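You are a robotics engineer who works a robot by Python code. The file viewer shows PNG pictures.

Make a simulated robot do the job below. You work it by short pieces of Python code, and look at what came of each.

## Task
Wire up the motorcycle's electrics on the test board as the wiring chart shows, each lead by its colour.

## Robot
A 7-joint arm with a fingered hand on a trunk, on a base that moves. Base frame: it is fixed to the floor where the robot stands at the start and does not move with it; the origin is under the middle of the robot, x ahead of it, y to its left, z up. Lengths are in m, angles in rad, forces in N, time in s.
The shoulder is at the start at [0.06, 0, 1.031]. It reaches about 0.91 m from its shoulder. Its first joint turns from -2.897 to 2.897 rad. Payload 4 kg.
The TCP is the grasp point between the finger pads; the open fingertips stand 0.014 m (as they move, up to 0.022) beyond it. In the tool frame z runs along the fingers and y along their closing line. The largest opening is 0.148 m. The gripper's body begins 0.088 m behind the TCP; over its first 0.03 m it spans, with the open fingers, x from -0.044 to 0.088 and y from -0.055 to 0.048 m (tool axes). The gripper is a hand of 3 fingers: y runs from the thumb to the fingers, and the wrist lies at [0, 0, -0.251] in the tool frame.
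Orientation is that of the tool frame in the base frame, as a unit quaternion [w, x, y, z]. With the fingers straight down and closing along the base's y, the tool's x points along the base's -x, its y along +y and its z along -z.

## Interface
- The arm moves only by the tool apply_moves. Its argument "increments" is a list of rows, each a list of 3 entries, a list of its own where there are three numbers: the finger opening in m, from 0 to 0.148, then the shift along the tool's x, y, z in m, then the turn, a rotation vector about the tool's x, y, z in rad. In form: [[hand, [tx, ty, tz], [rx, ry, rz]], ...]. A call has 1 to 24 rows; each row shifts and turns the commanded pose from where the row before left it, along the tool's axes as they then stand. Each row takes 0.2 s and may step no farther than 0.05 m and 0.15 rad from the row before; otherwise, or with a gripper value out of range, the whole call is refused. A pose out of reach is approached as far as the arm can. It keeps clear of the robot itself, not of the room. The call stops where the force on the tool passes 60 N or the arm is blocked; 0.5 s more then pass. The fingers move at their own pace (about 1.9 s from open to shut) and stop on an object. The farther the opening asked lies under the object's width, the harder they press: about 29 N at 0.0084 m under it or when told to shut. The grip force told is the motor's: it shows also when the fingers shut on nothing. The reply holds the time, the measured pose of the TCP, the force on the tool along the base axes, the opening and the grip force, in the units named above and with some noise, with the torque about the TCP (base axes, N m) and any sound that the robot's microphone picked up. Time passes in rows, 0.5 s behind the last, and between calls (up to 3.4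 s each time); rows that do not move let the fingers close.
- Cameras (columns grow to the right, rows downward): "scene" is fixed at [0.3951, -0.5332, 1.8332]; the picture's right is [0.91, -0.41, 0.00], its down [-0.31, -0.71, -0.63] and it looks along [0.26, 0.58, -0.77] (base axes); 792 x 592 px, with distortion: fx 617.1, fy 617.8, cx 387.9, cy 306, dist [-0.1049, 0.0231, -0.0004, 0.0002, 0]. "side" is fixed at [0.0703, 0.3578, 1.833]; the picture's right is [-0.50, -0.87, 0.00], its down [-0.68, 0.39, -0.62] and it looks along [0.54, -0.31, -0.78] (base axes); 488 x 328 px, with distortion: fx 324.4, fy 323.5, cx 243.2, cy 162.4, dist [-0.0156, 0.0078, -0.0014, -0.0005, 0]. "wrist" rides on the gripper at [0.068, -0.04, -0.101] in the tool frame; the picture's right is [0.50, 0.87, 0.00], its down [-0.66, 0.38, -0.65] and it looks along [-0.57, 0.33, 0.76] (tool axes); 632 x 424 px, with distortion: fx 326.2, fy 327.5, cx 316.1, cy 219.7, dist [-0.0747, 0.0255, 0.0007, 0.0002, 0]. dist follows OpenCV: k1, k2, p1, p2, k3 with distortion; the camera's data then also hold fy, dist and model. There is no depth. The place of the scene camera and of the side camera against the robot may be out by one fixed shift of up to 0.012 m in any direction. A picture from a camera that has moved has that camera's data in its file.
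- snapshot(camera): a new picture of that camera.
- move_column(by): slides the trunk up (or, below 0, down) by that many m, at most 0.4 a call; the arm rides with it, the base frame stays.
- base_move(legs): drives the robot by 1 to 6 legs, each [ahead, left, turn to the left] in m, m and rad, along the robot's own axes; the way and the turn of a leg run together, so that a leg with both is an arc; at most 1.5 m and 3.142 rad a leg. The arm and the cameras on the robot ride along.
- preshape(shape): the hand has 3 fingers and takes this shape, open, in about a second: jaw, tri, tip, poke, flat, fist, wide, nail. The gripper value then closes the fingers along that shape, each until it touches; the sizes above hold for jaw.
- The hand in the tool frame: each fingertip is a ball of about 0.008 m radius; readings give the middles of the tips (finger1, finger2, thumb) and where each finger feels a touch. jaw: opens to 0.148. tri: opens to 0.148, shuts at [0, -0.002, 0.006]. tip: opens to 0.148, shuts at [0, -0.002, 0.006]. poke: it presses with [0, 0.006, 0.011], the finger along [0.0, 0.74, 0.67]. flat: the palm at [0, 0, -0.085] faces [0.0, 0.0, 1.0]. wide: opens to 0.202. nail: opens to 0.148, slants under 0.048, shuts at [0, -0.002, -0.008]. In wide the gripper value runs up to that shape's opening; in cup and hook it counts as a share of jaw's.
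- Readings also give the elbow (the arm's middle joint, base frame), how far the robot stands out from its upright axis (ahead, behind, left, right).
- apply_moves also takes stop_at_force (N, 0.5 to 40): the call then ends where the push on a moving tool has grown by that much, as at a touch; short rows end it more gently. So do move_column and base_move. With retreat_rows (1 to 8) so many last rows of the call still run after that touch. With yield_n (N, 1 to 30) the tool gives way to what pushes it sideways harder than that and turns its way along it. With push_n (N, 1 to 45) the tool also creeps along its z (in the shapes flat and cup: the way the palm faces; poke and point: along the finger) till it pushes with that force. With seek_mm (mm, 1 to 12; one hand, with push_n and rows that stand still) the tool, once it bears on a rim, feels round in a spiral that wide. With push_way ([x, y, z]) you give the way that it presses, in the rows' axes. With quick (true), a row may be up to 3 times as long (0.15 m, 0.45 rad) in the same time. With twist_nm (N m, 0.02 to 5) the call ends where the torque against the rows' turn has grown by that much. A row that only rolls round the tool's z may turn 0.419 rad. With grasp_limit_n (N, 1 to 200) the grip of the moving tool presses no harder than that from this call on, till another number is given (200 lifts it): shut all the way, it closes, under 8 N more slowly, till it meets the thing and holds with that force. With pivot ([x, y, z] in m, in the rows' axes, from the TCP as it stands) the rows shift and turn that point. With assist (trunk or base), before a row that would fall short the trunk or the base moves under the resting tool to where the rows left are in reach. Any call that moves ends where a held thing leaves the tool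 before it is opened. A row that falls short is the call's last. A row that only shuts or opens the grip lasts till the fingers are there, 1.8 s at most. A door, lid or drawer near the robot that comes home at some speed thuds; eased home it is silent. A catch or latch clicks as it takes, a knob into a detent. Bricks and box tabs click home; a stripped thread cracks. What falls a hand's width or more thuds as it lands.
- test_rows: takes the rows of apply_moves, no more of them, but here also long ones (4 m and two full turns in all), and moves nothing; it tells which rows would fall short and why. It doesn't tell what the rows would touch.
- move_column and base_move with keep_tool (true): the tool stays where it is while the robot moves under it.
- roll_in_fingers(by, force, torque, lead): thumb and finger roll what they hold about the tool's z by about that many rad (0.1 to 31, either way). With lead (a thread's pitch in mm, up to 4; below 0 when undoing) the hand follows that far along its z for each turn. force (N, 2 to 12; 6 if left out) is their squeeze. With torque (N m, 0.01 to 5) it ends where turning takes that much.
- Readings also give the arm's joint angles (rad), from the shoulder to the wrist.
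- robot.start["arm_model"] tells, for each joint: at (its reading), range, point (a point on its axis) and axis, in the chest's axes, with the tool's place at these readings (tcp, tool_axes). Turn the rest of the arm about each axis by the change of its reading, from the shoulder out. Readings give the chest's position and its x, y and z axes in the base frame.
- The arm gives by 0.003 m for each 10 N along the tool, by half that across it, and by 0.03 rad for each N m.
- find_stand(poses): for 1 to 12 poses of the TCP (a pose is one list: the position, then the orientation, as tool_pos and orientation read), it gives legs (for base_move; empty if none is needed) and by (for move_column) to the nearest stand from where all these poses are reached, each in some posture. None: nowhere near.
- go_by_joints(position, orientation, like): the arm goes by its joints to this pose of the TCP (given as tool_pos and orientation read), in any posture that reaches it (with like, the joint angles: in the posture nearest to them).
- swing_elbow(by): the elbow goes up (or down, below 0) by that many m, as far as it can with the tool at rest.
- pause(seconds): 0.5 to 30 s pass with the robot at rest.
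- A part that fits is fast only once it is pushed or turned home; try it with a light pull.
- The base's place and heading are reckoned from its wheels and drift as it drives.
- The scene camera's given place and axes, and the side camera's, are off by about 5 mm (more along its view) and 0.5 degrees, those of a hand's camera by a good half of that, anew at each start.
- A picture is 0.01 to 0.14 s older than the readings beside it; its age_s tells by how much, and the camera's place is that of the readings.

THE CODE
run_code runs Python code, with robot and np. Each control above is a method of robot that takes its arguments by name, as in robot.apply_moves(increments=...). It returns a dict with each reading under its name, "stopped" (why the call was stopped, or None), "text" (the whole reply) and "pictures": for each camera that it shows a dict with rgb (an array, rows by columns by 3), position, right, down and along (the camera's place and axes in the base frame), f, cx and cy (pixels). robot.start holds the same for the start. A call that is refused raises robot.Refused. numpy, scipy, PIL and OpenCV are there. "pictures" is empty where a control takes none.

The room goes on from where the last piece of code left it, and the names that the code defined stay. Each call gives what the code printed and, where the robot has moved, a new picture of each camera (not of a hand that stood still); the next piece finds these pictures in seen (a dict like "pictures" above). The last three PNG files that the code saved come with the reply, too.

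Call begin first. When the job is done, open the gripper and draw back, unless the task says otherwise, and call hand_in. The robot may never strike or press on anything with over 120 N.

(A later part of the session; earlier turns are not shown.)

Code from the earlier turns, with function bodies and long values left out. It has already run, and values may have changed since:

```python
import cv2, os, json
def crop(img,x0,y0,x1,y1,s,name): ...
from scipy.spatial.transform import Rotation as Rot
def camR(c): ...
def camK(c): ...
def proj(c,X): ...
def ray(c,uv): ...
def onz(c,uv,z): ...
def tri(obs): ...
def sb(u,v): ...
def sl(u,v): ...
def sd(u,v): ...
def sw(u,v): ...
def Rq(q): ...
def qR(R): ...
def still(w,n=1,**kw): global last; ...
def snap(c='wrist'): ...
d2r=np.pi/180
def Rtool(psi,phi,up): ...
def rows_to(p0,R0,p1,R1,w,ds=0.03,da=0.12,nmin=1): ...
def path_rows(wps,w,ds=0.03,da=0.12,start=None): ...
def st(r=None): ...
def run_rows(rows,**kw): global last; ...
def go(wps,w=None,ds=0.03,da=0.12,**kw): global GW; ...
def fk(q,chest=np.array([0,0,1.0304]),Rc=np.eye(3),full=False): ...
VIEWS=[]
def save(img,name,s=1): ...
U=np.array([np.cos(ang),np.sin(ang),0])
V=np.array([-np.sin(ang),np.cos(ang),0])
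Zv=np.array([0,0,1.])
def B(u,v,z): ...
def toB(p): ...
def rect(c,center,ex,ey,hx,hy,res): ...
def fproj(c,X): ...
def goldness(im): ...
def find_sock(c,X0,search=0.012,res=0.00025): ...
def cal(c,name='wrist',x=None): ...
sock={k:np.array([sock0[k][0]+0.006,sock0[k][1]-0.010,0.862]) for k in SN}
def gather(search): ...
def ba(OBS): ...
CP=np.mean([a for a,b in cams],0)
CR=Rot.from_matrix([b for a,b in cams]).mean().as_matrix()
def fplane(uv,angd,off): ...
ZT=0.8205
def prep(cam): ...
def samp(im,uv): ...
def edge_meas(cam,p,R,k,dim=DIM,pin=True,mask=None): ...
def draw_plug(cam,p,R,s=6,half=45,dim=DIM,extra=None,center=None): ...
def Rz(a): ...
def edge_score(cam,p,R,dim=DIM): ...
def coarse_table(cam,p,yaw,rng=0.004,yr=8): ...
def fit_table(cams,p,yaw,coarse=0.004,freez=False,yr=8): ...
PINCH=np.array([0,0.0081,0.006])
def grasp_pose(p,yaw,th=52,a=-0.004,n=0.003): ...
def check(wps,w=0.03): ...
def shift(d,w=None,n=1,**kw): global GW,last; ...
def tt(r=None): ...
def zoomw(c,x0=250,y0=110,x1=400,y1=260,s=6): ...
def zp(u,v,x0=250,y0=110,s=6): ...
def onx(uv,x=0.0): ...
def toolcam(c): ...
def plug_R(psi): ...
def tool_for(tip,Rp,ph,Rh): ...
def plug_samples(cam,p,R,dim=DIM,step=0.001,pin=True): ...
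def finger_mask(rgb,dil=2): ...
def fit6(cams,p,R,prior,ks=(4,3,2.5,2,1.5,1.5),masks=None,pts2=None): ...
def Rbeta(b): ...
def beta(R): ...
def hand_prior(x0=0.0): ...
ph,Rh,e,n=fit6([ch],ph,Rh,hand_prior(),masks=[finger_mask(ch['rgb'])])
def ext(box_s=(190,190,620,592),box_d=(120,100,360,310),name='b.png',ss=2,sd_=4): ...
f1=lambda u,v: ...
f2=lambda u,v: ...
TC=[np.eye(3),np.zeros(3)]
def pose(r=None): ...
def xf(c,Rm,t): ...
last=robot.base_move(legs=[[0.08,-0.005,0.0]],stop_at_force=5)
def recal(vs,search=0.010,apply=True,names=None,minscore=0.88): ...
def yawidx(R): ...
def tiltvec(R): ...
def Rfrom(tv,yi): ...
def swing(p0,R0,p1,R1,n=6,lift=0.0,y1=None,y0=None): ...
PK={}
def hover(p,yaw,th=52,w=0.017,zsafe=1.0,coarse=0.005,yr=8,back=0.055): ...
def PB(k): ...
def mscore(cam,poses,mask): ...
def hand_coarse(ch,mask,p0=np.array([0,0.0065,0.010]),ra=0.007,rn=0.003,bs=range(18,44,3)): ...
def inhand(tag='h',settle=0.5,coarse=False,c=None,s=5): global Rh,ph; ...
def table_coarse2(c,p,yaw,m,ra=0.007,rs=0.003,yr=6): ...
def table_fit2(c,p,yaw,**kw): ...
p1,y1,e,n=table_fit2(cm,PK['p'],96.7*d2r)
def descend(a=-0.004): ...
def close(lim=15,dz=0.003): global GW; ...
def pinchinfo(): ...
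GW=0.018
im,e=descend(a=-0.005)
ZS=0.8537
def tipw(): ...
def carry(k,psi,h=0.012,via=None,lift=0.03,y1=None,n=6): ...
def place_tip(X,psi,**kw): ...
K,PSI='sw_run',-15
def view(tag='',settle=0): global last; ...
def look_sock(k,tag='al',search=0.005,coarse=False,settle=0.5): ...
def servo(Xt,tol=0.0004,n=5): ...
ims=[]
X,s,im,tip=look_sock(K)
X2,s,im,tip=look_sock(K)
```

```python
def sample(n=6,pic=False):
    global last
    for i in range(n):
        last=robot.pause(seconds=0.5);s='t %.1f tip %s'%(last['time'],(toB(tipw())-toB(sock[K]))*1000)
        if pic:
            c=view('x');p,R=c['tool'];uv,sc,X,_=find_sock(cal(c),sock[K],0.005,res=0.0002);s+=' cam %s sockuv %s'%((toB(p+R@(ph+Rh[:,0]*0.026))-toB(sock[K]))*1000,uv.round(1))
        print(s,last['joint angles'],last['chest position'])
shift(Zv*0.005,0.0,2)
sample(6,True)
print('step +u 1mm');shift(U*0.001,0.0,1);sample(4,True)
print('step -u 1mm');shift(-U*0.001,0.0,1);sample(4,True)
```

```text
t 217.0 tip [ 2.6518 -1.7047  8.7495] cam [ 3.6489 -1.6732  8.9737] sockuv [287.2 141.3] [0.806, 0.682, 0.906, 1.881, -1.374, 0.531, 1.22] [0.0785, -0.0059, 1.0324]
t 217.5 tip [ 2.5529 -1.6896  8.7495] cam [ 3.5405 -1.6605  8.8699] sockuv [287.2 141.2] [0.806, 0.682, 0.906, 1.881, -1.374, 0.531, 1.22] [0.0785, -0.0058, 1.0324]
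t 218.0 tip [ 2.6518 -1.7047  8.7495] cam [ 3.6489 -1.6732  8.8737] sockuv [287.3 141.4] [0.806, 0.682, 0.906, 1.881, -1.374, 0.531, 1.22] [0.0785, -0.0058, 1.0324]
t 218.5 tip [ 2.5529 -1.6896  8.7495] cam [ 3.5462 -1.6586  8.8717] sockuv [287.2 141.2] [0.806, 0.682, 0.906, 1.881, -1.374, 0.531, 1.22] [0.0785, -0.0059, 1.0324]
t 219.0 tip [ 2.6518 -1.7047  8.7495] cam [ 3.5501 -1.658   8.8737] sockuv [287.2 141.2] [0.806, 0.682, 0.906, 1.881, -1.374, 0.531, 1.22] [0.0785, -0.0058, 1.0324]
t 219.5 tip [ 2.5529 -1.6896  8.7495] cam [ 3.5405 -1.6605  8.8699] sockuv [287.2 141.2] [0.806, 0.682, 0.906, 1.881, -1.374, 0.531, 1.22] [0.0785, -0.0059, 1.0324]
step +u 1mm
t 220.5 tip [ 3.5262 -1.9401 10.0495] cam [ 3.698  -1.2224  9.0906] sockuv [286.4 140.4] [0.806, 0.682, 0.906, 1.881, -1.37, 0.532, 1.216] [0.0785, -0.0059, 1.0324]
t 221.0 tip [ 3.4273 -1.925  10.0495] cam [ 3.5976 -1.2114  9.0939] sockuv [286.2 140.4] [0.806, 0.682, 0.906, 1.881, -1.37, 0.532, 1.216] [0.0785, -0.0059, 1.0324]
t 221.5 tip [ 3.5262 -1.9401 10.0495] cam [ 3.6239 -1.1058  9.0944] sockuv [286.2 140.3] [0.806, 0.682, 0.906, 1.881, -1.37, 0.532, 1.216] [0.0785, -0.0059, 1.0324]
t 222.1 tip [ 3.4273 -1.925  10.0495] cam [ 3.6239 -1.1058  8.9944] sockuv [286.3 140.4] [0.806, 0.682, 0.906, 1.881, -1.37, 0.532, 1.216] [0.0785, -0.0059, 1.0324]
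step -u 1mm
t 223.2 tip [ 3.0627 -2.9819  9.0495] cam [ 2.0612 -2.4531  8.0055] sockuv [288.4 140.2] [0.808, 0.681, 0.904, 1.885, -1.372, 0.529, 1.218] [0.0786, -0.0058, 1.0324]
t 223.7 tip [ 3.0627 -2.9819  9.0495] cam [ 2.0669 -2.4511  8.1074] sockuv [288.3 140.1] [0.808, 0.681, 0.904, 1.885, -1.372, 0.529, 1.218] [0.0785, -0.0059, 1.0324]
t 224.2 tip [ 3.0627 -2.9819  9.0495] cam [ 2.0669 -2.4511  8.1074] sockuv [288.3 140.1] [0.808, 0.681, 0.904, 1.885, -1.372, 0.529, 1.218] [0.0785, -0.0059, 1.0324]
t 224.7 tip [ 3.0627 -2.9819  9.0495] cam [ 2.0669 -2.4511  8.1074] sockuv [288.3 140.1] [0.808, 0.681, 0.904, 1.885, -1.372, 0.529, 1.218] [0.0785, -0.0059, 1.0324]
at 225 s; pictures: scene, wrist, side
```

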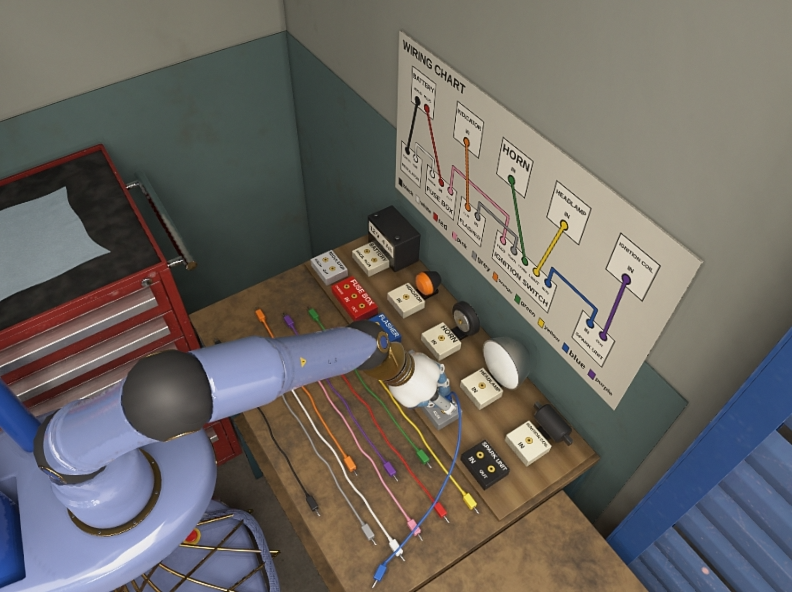

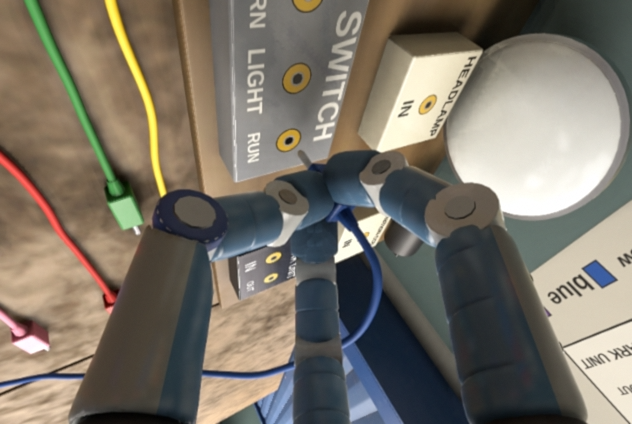

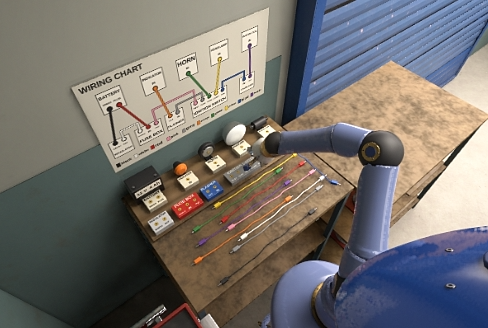

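```python
FILT=[]
def _addsample(kind,pm,r):
    pf,Rf=fk(r['joint angles'],chest=np.array([0,0,0.]))
    ch=np.array(r['chest position'])
    FILT[:]=[f for f in FILT if np.linalg.norm(f[2]-pf)<0.07 and np.linalg.norm(f[3]-np.array(r['joint angles']))<0.45 and np.linalg.norm(f[4]-ch)<0.004][-14:]
    prev=[f for f in FILT if f[0]==kind]
    if not prev or np.linalg.norm(prev[-1][1]-pm)>0.00025: FILT.append((kind,pm,pf,np.array(r['joint angles']),ch))
    off=np.mean([f[1]-f[2] for f in FILT],0)
    return pf+off
def pose(r=None):
    r=r or last
    return _addsample('t',TC[0]@np.array(r['tool_pos'],float)+TC[1],r),TC[0]@Rq(r['orientation'])
def view(tag='',settle=0):
    global last
    if settle: last=robot.pause(seconds=settle)
    r=robot.snapshot(camera='wrist'); c=xf(r['pictures']['wrist'],*TC)
    Rt=camR(c).T@CR; pose(); p=_addsample('c',c['position']-Rt@CP,last)
    c['tool']=(p,Rt);c['position']=p+Rt@CP
    c['tag']=tag;c['q']=last['joint angles'];c['tips']=np.array(last['fingertips']);c['chest']=last['chest position'];c['base']=last['robot x, y, heading']
    VIEWS.append(c)
    if len(VIEWS)>150: del VIEWS[40]
    return c
def look_sock(k,tag='al',search=0.005,coarse=False,settle=0.5):
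    c,im=inhand(tag,settle,coarse=coarse);cc=cal(c)
    uv,s,X,_=find_sock(cc,sock[k],search,res=0.0002)
    p,R=c['tool'];tip=p+R@(ph+Rh[:,0]*0.026)
    print('   socket seen at offset',(toB(X)-toB(sock[k]))[:2]*1000,'score %.2f'%s,'tip-socket (u,v,z) mm',(toB(tip)-toB(X))*1000,len(FILT))
    im=draw_plug(toolcam(c),ph,Rh,4,45,center=ph+Rh[:,0]*0.016,extra=np.array([R.T@(X-p)]))
    return X,s,im,tip
ims=[]
for h in (0.008,0.006,0.004,0.003):
    X,s,im,tip=look_sock(K);ims.append(im)
    shift(X+Zv*h-tip,0.0,2)
X,s,im,tip=look_sock(K);ims.append(im)
save(np.hstack(ims[1:]),'a.png')
```

```text
inhand [-0.0001  0.0035  0.0112] beta 33.8 [-0.0083  0.0286] e 0.20 n 59 tipT [-0.0003 -0.0109  0.0328] tipB [ 0.0095 -0.0787  0.8617] axis [0.0039 0.0198]
   socket seen at offset [ 1.2 -1.6] score 0.98 tip-socket (u,v,z) mm [ 1.6723 -0.589   8.1115] 2
inhand [-0.0001  0.0035  0.0111] beta 34.4 [-0.0083  0.0067] e 0.20 n 63 tipT [-0.0003 -0.0112  0.0326] tipB [ 0.0087 -0.0775  0.8621] axis [-0.006   0.0216]
   socket seen at offset [ 1.8 -1.4] score 0.97 tip-socket (u,v,z) mm [0.336 0.418 8.462] 4
inhand [-0.0001  0.0037  0.0112] beta 33.5 [-0.0147  0.0084] e 0.19 n 58 tipT [-0.0004 -0.0106  0.0329] tipB [ 0.0086 -0.0787  0.8606] axis [0.0069 0.0122]
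   socket seen at offset [ 1.8 -1.8] score 0.97 tip-socket (u,v,z) mm [ 0.2541 -0.3262  6.9572] 6
inhand [-0.0001  0.0037  0.0115] beta 33.6 [-0.0187  0.0199] e 0.17 n 58 tipT [-0.0005 -0.0106  0.0332] tipB [ 0.0083 -0.0776  0.8577] axis [0.0032 0.0092]
   socket seen at offset [ 2.  -1.4] score 0.93 tip-socket (u,v,z) mm [-0.3279  0.3705  4.1201] 8
inhand [-0.0001  0.0038  0.0116] beta 33.5 [-0.0186  0.0323] e 0.18 n 56 tipT [-0.0006 -0.0105  0.0333] tipB [ 0.0085 -0.0784  0.8564] axis [0.0059 0.0062]
   socket seen at offset [ 2.  -2.2] score 0.92 tip-socket (u,v,z) mm [-0.0433  0.3683  2.7456] 10
at 230 s; pictures: scene, wrist, side, a.png
```

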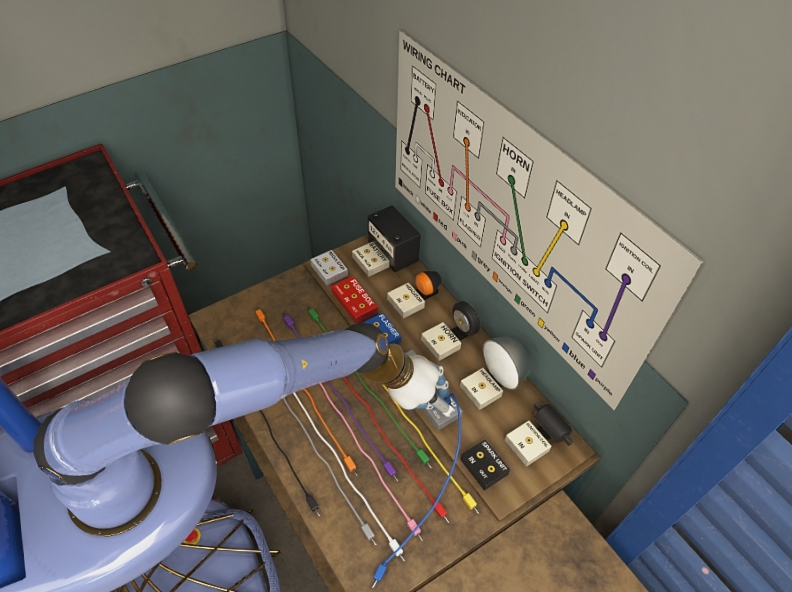

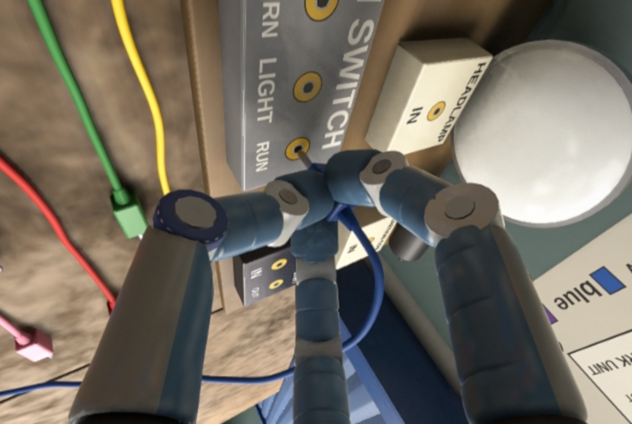

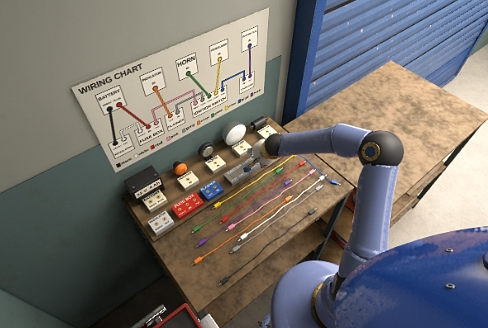

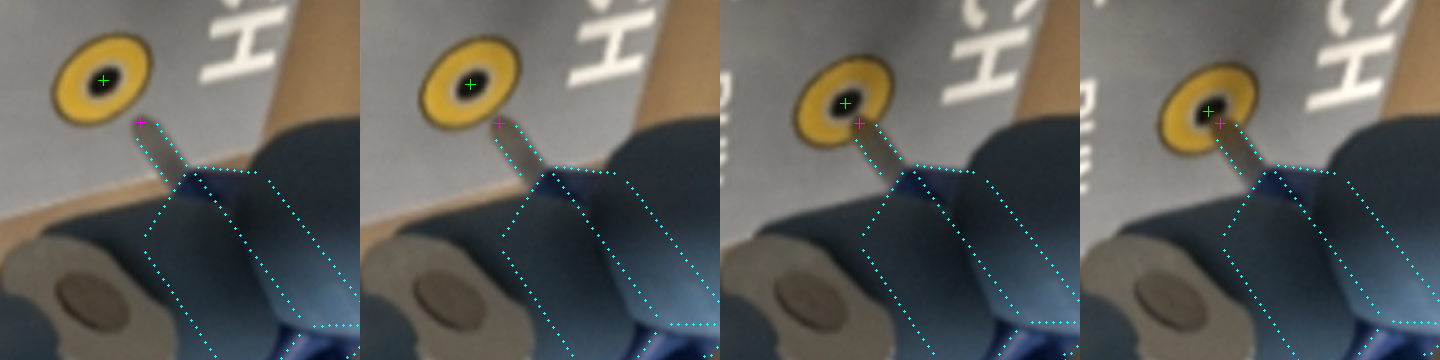

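```python
def depth(): return (ZS-tipw()[2])*1000
r=shift(-Zv*0.008,0.0,8,stop_at_force=3);print(st(),'depth %.1f'%depth())
c,im=inhand();print(st(),'depth %.1f'%depth());pinchinfo()
save(zoomw(c,250,100,380,240,5),'a.png')
```

```text
pos [0.7102, -0.0875, 0.8844] F [-0.2, 0.7, 0.7] w 0.0085 ff 15.0 q [ 0.8   0.7   0.89  1.9  -1.43  0.52  1.27] col 1.0321 stop stopped in row 7: the force on the tool changed by as much as was asked; the commanded pose now lies on the row's line, as far along as the tool got depth 2.9
inhand [-0.      0.0039  0.0116] beta 32.8 [-0.0081  0.0262] e 0.18 n 54 tipT [-0.0002 -0.0101  0.0335] tipB [ 0.008  -0.0776  0.8509] axis [0.0213 0.0135]
pos [0.7102, -0.0874, 0.8844] F [0.34, 1.01, 0.74] w 0.0086 ff 15.1 q [ 0.8   0.7   0.89  1.9  -1.43  0.52  1.27] col 1.0321 stop None depth 2.8
pinch a,s,n [-4.5611  0.1458  5.5479] thumb [-3.8568  0.404  11.8097]
at 232 s; pictures: scene, wrist, side, a.png
```

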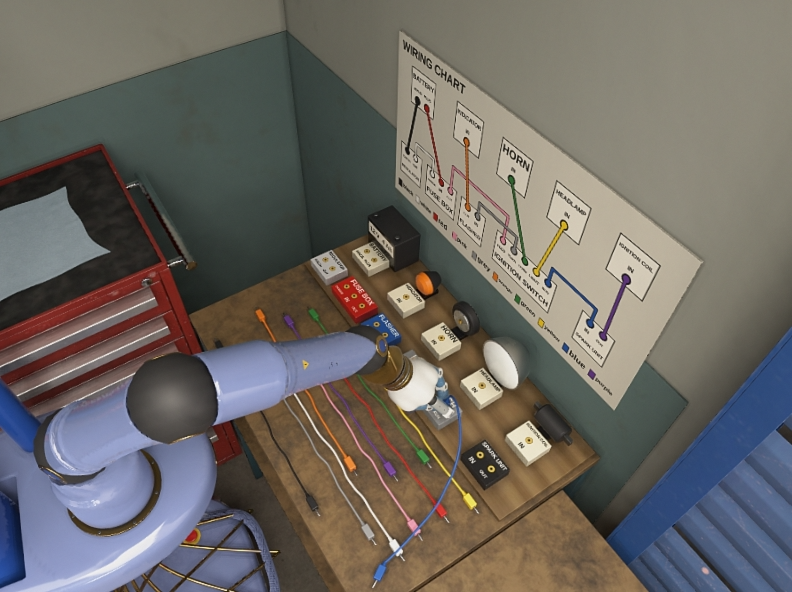

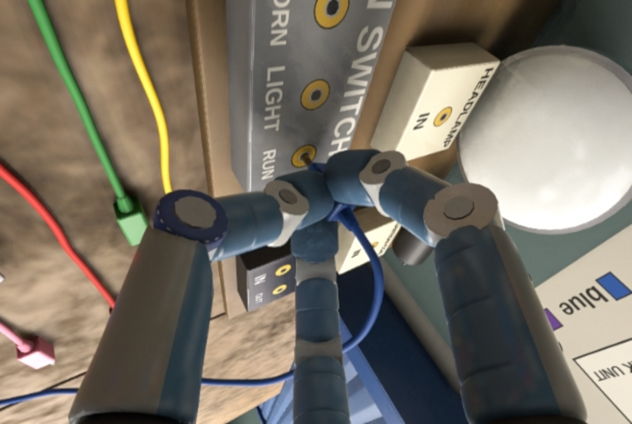

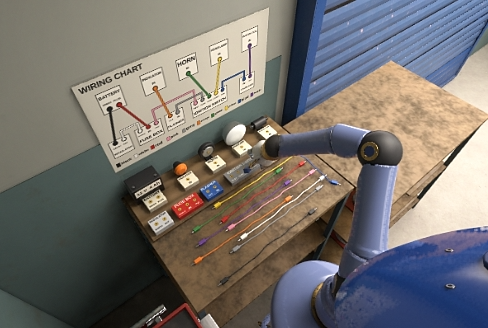

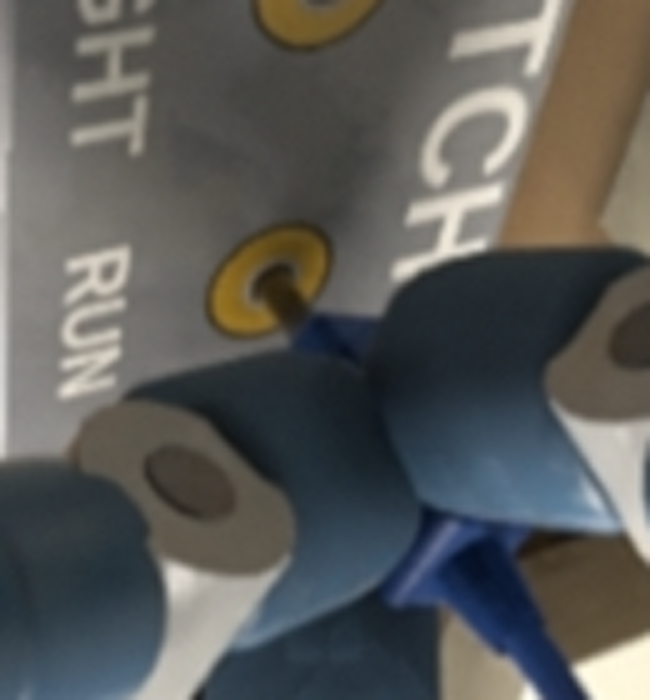

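```python
def sounds(r): return [l for l in r['text'].split('\n') if any(w in l.lower() for w in('sound','click','heard','microphone','thud'))]
r=shift(-Zv*0.014,0.0,14,stop_at_force=10);print(st(),'depth %.1f'%depth(),sounds(r));print(r['text'])
c,im=inhand();print(st(),'depth %.1f'%depth());pinchinfo()
save(np.hstack([zoomw(c,250,100,380,240,5),np.pad(im,((0,250),(0,0),(0,0)))]),'a.png')
```

```text
pos [0.7108, -0.0843, 0.8775] F [0.4, 0.7, 0.0] w 0.0100 ff 15.2 q [ 0.78  0.7   0.87  1.91 -1.48  0.5   1.32] col 1.032 stop stopped in row 14: the force on the tool changed by as much as was asked; the commanded pose now lies on the row's line, as far along as the tool got depth 9.3 []
time: 235.6
tool_pos: [0.7108, -0.0843, 0.8775]
orientation: [0.221, 0.756, 0.586, 0.191]
force: [0.4, 0.7, 0.0]
moment: [0.01, -0.04, -0.01]
gripper_width: 0.01
finger_force: 15.2
shape: tri
fingertips: [[0.0112, 0.0011, 0.0045], [-0.011, 0.0019, 0.0038], [0.0004, -0.0048, 0.0003]]
touch: [[0.0059, 0.0021, 0.0054], [-0.0064, 0.0026, 0.0041], [-0.0001, -0.0003, 0.0048]]
joint angles: [0.785, 0.7, 0.866, 1.909, -1.477, 0.501, 1.321]
elbow: [0.3216, -0.1505, 1.2741]
joints allow a turn about the tool's z of: [4.014, -4.189]
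trunk travel left (down, up): [-0.467, 0.123]
robot x, y, heading: [0.0794, -0.0056, -0.004]
stands out: [0.656, 0.326, 0.322, 0.265]
chest position: [0.0785, -0.0058, 1.032]
chest axes: [[1.0, 0.0003, 0.0], [-0.0003, 1.0, -0.0001], [0.0, 0.0001, 1.0]]
stopped in row 14: the force on the tool changed by as much as was asked; the commanded pose now lies on the row's line, as far along as the tool got
inhand [-0.      0.0038  0.0117] beta 33.4 [-0.0201  0.0118] e 0.19 n 42 tipT [-0.0006 -0.0105  0.0334] tipB [ 0.0082 -0.0781  0.8442] axis [0.012  0.0062]
pos [0.7107, -0.0843, 0.8775] F [-0.68, 0.48, 0.5] w 0.0088 ff 14.9 q [ 0.78  0.7   0.87  1.91 -1.48  0.5   1.32] col 1.0321 stop None depth 9.5
pinch a,s,n [-5.0642  0.0331  6.1222] thumb [-4.1144 -0.2144 12.204 ]
at 236 s; pictures: scene, wrist, side, a.png
```

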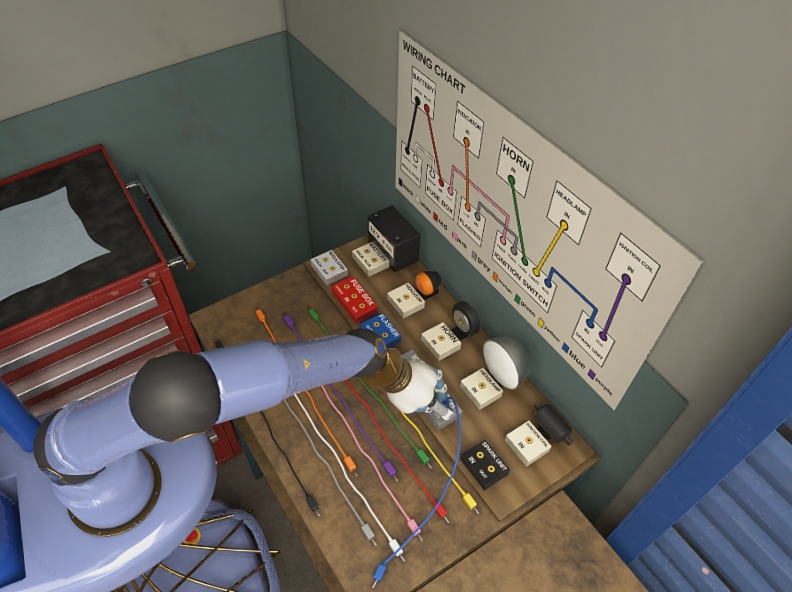

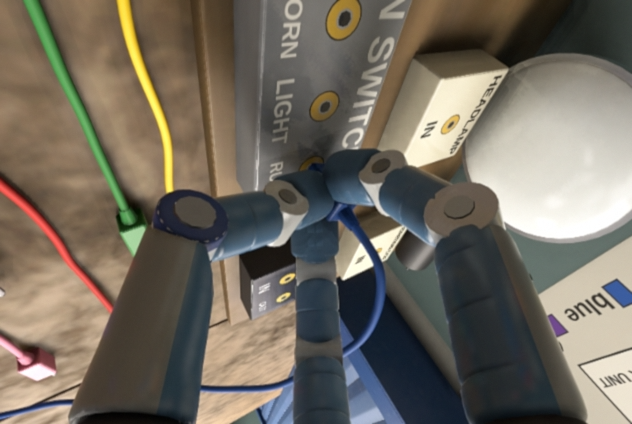

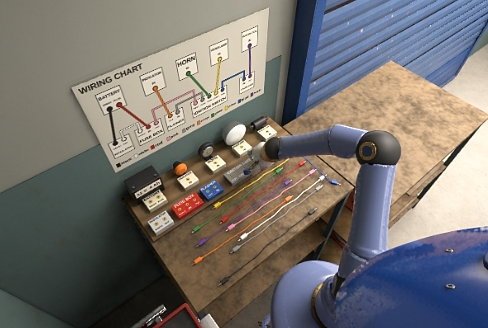

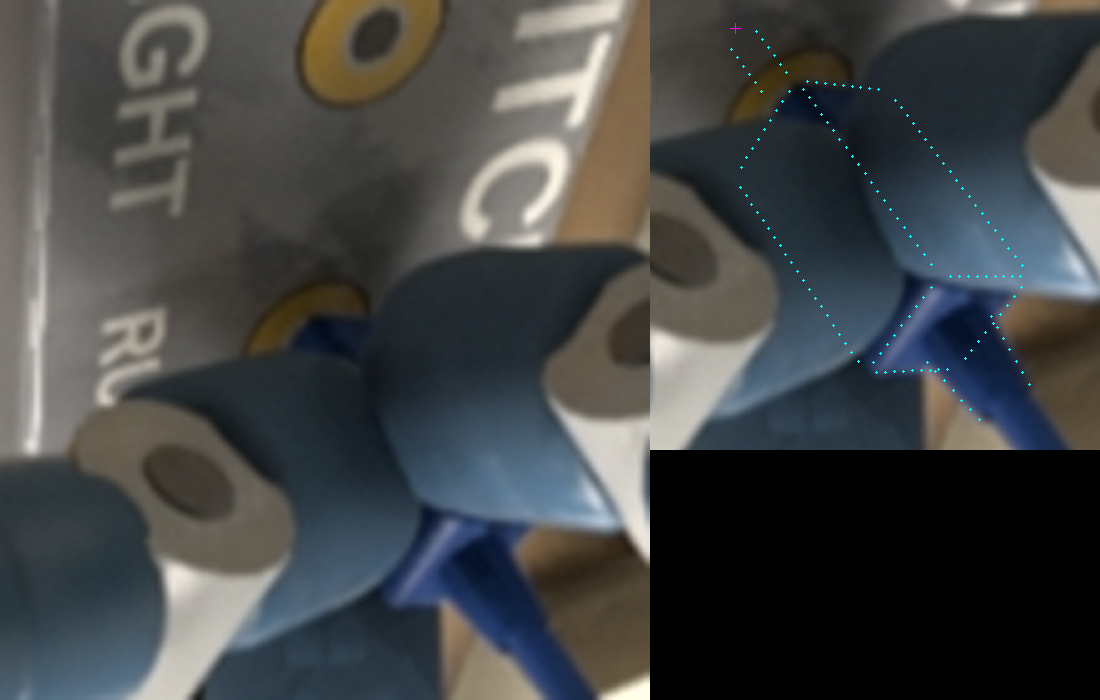

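```python
for i in range(5):
    r=shift(-Zv*0.0025,0.0,2,grasp_limit_n=25);print(r['force'],r['gripper_width'],'depth %.1f'%depth(),sounds(r),r['stopped'])
    if r['force'][2]>15 or r['stopped']: break
c,im=inhand();print(st(),'depth %.1f'%depth());pinchinfo()
save(np.hstack([zoomw(c,250,100,380,240,5),np.pad(im,((0,250),(0,0),(0,0)))]),'a.png')
```

```text
[-1.8, 1.7, 5.5] 0.0095 depth 11.4 [] None
[-1.9, 1.3, 7.9] 0.0095 depth 12.6 [] None
[-2.0, 1.6, 9.6] 0.0096 depth 14.7 ['heard: snap'] None
[-1.9, 0.5, 13.5] 0.0095 depth 14.6 [] None
[-1.0, 1.8, 16.6] 0.0094 depth 15.6 [] None
inhand [0.0004 0.0039 0.0132] beta 34.4 [0.0042 0.017 ] e 0.23 n 36 tipT [ 0.0005 -0.0108  0.0346] tipB [ 0.0083 -0.0764  0.8372] axis [0.0128 0.0296]
pos [0.7093, -0.0844, 0.8724] F [-1.48, 2.03, 15.61] w 0.0094 ff 25.1 q [ 0.77  0.7   0.84  1.92 -1.52  0.49  1.37] col 1.0323 stop None depth 16.5
pinch a,s,n [-6.5399 -0.3249  5.4548] thumb [-7.5344  0.2434 12.6701]
at 241 s; pictures: scene, wrist, side, a.png
```

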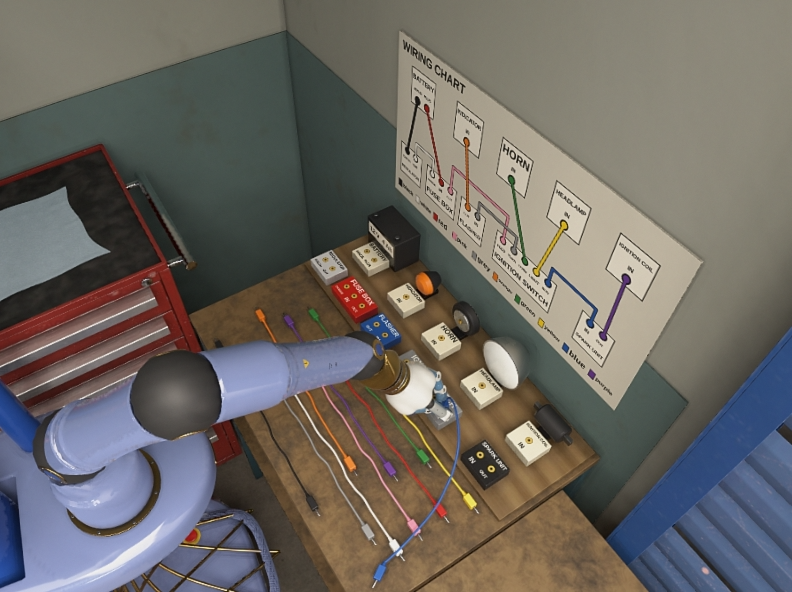

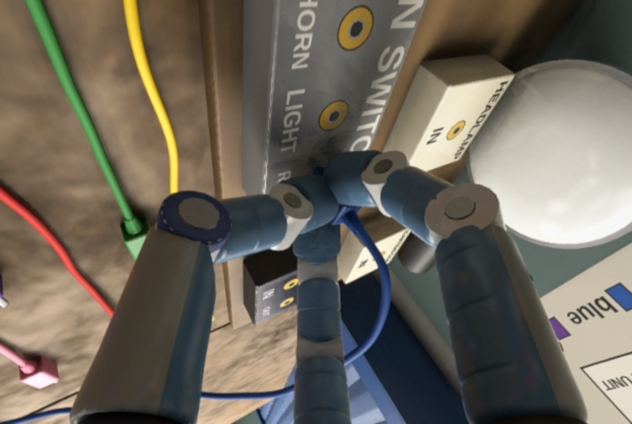

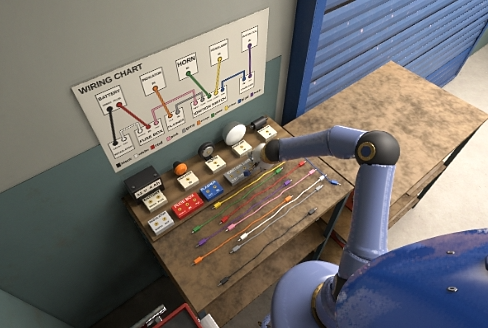

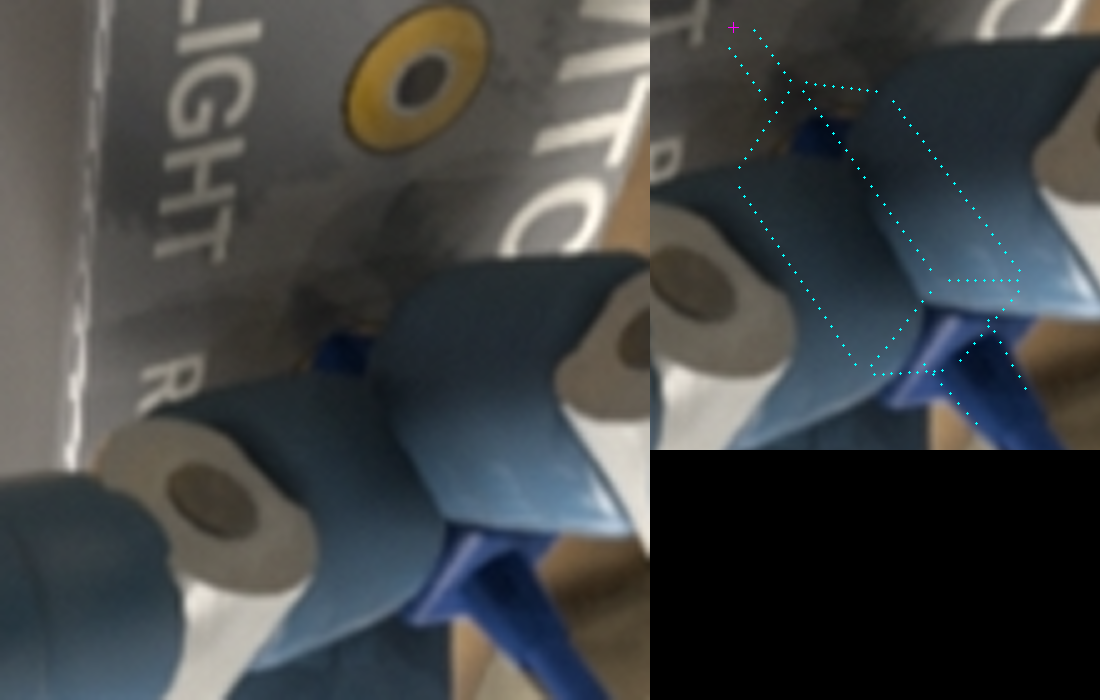

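```python
def unload():
    for i in range(4):
        F=np.array(last.get('mean force',last['force']))
        if abs(F[2])<1.5: break
        shift(Zv*np.clip(F[2]*0.00035,-0.003,0.005),0.0,2)
def release(w=0.022,back=0.03,up=0.05):
    global GW
    unload();p,R=pose();h=R[:,2].copy();h[2]=0;h/=np.linalg.norm(h)
    still(w,4);GW=w;print('open',st(),tt())
    shift(-h*back*0.6+Zv*0.008,w,3,stop_at_force=4)
    if last['stopped']: print(st(),tt());return
    shift(-h*back*0.4+Zv*0.015,w,2,stop_at_force=4)
    if last['stopped']: print(st(),tt());return
    print('clear',st(),tt())
unload();print(st())
z0=pose()[0][2];shift(Zv*0.0015,0.0,2);still(0.0,2);print('pull',st(),pose()[0][2]-z0,sounds(last))
shift(-Zv*0.001,0.0,1)
release()
p,R=pose();go([(p-R[:,2]*0.04,R)])
c=cal(view('after',0.3))
Rp=plug_R(PSI);save(draw_plug(c,sock[K]+Zv*0.012,Rp,6,55),'a.png')
```

```text
pos [0.7106, -0.0846, 0.8737] F [-2.2, 1.9, 0.7] w 0.0088 ff 24.9 q [ 0.78  0.7   0.85  1.91 -1.49  0.49  1.34] col 1.0308 stop None
pull pos [0.7116, -0.085, 0.8734] F [-1.73, 1.46, -1.92] w 0.0095 ff 24.7 q [ 0.78  0.7   0.85  1.91 -1.48  0.5   1.33] col 1.0308 stop None 0.0003213340453644964 []
open pos [0.7105, -0.0852, 0.8751] F [0.33, 0.24, 2.2] w 0.0213 ff 0.1 q [ 0.78  0.7   0.85  1.91 -1.48  0.49  1.33] col 1.0309 stop None tips [[0.0168, 0.009, 0.0053], [-0.0163, 0.0093, 0.0058], [-0.0002, -0.0155, 0.0047]] touch [None, None, [-0.004, -0.0174, 0.0148]]
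clear pos [0.681, -0.0803, 0.8976] F [0.0, 0.4, -0.9] w 0.0229 ff 0.1 q [ 0.84  0.58  0.9   2.02 -1.42  0.46  1.33] col 1.0308 stop None tips [[0.0168, 0.009, 0.0053], [-0.0163, 0.0093, 0.0058], [-0.0002, -0.0199, 0.0061]] touch None
Traceback (most recent call last):
  File "code41", line 21, in <module>
    c=cal(view('after',0.3))
          ~~~~^^^^^^^^^^^^^
  File "code37", line 16, in view
    if settle: last=robot.pause(seconds=settle)
                    ~~~~~~~~~~~^^^^^^^^^^^^^^^^
Refused: 0.3 is not a number from 0.5 to 30
at 254 s; pictures: scene, wrist, side
```

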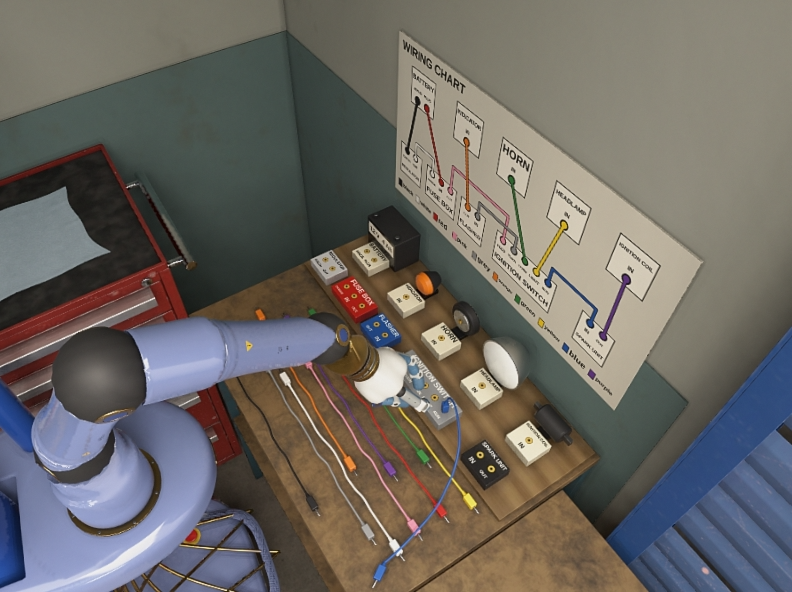

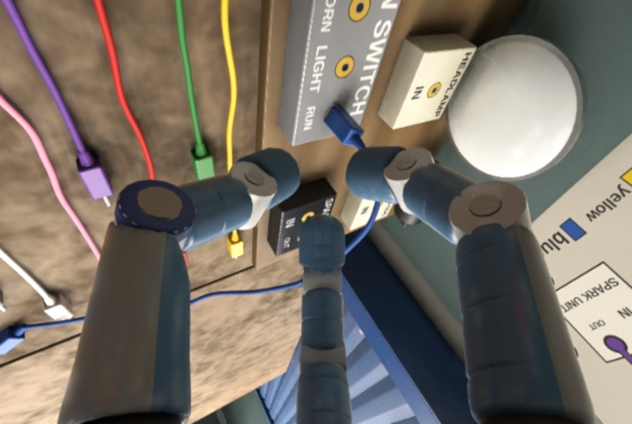

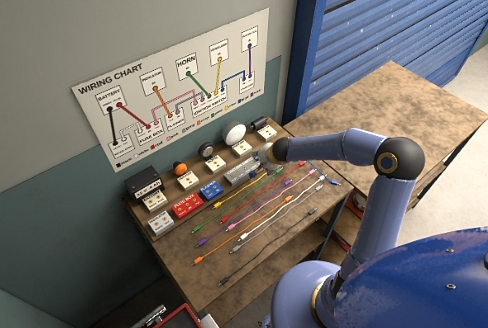

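```python
c=cal(view('after',0.5))
Rp=plug_R(PSI);im=draw_plug(c,sock[K]+Zv*0.012,Rp,6,45)
def ortho(c,u0=-0.32,u1=0.17,v0=-0.36,v1=0.44,z=ZT+0.008,res=0.0006,grid=True):
    im,X,uv=rect(c,B((u0+u1)/2,(v0+v1)/2,z),-V,-U,(v1-v0)/2,(u1-u0)/2,res)
    if grid:
        step=0.05 if (v1-v0)>0.25 else 0.01
        for v in np.arange(np.ceil(v0/step)*step,v1,step):
            x=int(round((v1-v)/res));cv2.line(im,(x,0),(x,8),(255,255,255),1);cv2.putText(im,'%.2f'%v,(x-14,20),0,0.35,(255,255,0),1)
            for u in np.arange(np.ceil(u0/step)*step,u1,step): cv2.circle(im,(x,int(round((u1-u)/res))),1,(0,255,255),-1)
        for u in np.arange(np.ceil(u0/step)*step,u1,step):
            y=int(round((u1-u)/res));cv2.putText(im,'%.2f'%u,(2,y+4),0,0.35,(255,255,0),1)
    return im
def scam(name='scene'): return cal(snap(name),name)
o=ortho(scam(),-0.32,-0.14,-0.34,-0.12,res=0.000335)
save(np.hstack([im[:min(len(o),len(im))],o[:min(len(o),len(im))]]),'a.png')
```

```text
at 254 s; pictures: scene, wrist, side, a.png
```

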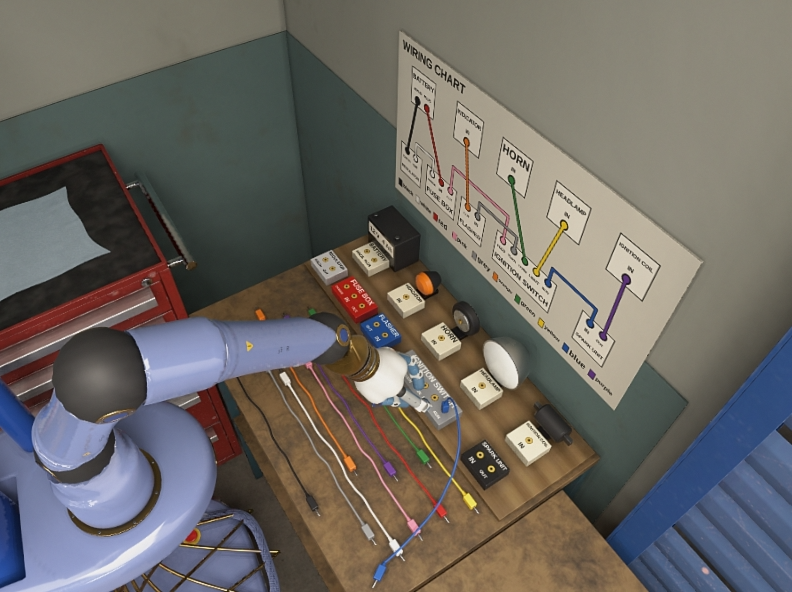

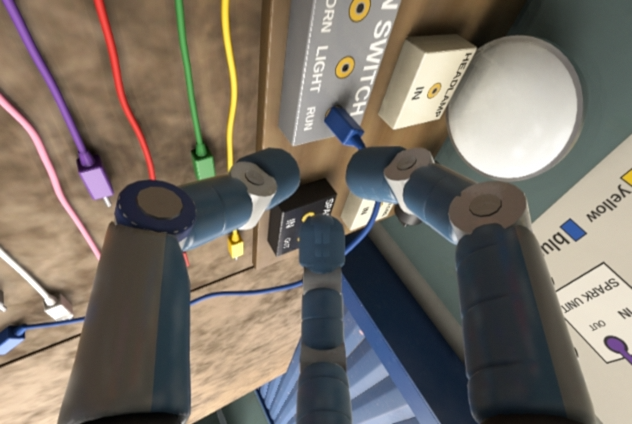

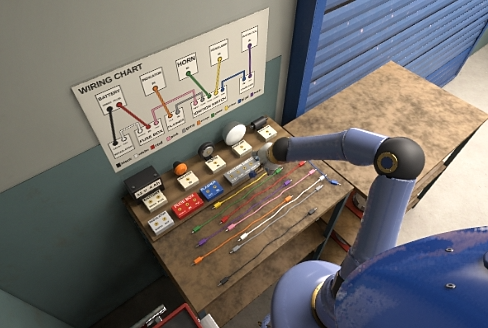

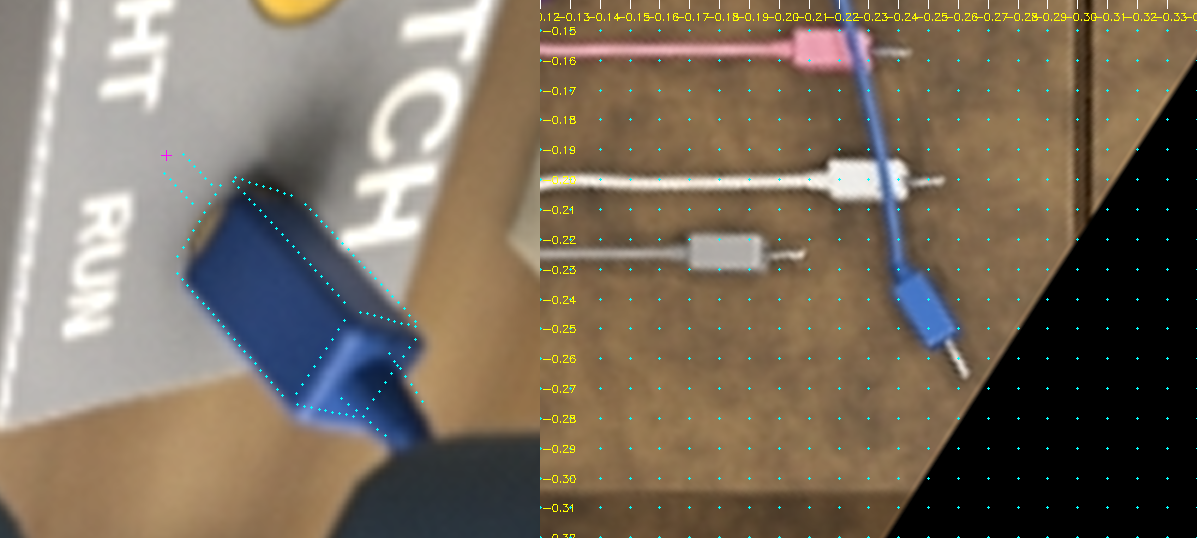

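```python
def hover(p,yaw,th=52,w=0.017,zsafe=1.02,back=0.055,ra=0.007,rs=0.005,yr=12,y1=None):
    g,Rg=grasp_pose(p,yaw,th);h=g-Rg[:,2]*back
    p0,R0=pose();wps=[]
    if np.linalg.norm(p0-h)>0.06 or np.linalg.norm(Rot.from_matrix(R0.T@Rg).as_rotvec())>0.4:
        if p0[2]<zsafe-0.01: p0=np.r_[p0[:2],zsafe];wps.append((p0,R0))
        wps+=swing(p0,R0,np.r_[h[:2],max(h[2]+0.06,zsafe-0.03)],Rg,4,y1=y1)
    wps.append((h,Rg))
    t=check(wps+[(g,Rg)],w)
    if not t.startswith('every row'): print(t); return None
    go(wps,w,0.04,0.13);c=cal(view('pre',0.8));print(st())
    p1,y1,e,n=table_fit2(c,p,yaw,ra=ra,rs=rs,yr=yr);print('fit',toB(p1),'yaw %.1f e %.2f n %d'%(y1/d2r,e,n),'shift',(p1-p)*1000)
    PK.update(p=p1,yaw=y1,th=th,w=w)
    Rp=Rz(y1);ex=[p1+Rp@np.array([-0.006,s*0.018,-0.006]) for s in(-1,1)]
    return draw_plug(c,p1,Rp,5,50,extra=np.array(ex))
im=hover(B(-0.244,-0.249,ZT+0.006),-140*d2r)
if im is not None: save(im,'a.png')
```

```text
off target [-0.0001 -0.001   0.0031] 0.009016548958664501
pos [0.5337, -0.266, 0.877] F [-0.02, -0.09, 0.08] w 0.0172 ff 0.0 q [ 0.52  0.97  0.46  1.34 -0.97  1.72 -0.51] col 1.0317 stop None
fit [-0.2424 -0.2493  0.8265] yaw -138.3 e 0.17 n 114 shift [ 1.5901 -0.0336 -0.0064]
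at 260 s; pictures: scene, wrist, side, a.png
```

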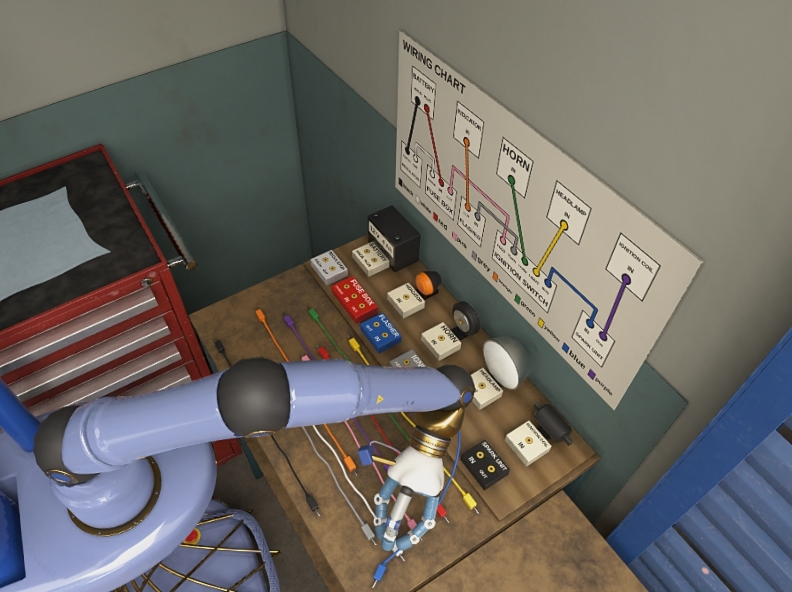

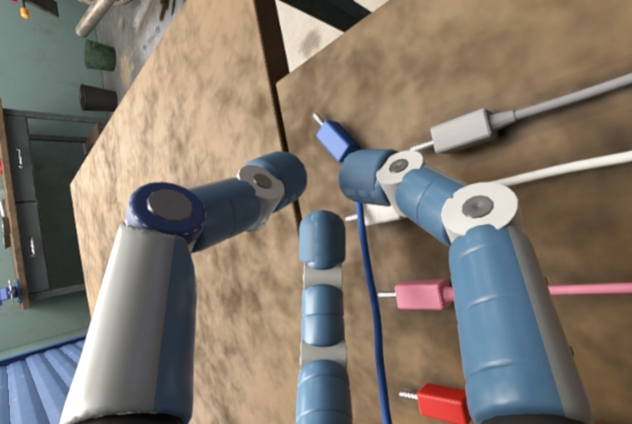

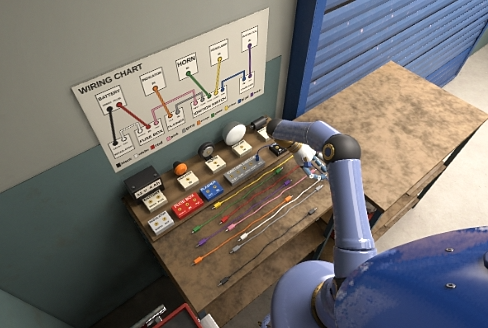

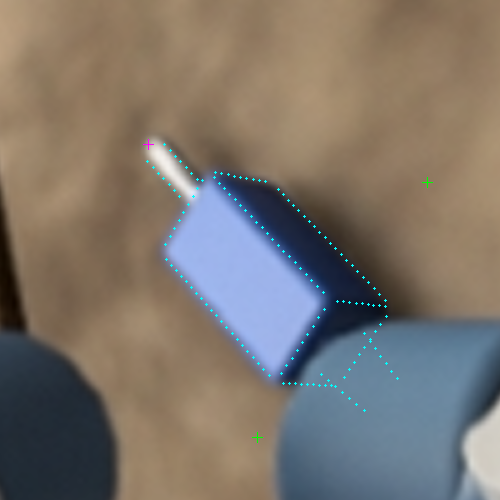

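```python
def pick(a=-0.005,lim=15):
    im,e=descend(a=a);ims=[im];ok=False
    if e[2]<0.0048 and abs(e[1])<0.0022:
        close(lim);shift(Zv*0.03,0.0,4);print(st(),tt())
        c,im=inhand(coarse=True);ims.append(im);pinchinfo();ok=True
    else: print('NOT CLOSED')
    return ok,ims
ok,ims=pick();save(np.hstack(ims),'a.png')
```

```text
refit shift(plug frame) [-0.8356 -1.3673 -0.0055] yaw -139.0 e 0.26 n 78
pos [0.5031, -0.2906, 0.8402] F [0.1, -0.7, 1.3] w 0.0168 ff 0.0 q [ 0.59  0.97  0.45  1.49 -1.03  1.59 -0.46] col 1.0326 stop stopped in row 8: the force on the tool changed by as much as was asked; the commanded pose now lies on the row's line, as far along as the tool got tips [[0.0149, 0.0072, 0.0062], [-0.0142, 0.0072, 0.0055], [-0.0004, -0.0155, 0.0058]] touch [[0.0374, 0.0278, -0.023], None, None]
pinch in plug frame [-4.269   0.4116  2.9479]
pos [0.5023, -0.2887, 0.837] F [-0.06, 0.28, 2.2] w 0.0065 ff 15.1 q [ 0.59  0.98  0.45  1.49 -1.03  1.59 -0.46] col 1.0326 stop None tips [[0.0104, 0.0037, 0.0046], [-0.0102, 0.004, 0.0054], [-0.0004, -0.0033, 0.0024]] touch [[0.0061, 0.0039, 0.005], [-0.0063, 0.0038, 0.0044], [0.0003, 0.0007, 0.0059]]
pos [0.503, -0.2906, 0.8655] F [0.6, 0.8, -0.2] w 0.0059 ff 10.7 q [ 0.59  0.92  0.46  1.5  -1.01  1.61 -0.5 ] col 1.0325 stop None tips [[0.0104, 0.0037, 0.0046], [-0.0108, 0.0055, 0.0044], [0.0004, -0.0039, 0.0028]] touch [[0.0064, 0.0035, 0.0047], [-0.0065, 0.0056, 0.0051], [-0.0003, 0.0009, 0.007]]
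inhand [0.0001 0.0056 0.0109] beta 32.6 [-0.0125  0.003 ] e 0.22 n 57 tipT [-0.0003 -0.0084  0.0328] tipB [-0.2649 -0.262   0.8523] axis [-0.8289 -0.5511]
pinch a,s,n [-5.2055 -0.0108  3.2488] thumb [-0.7008  0.509  11.9443]
at 270 s; pictures: scene, wrist, side, a.png
```

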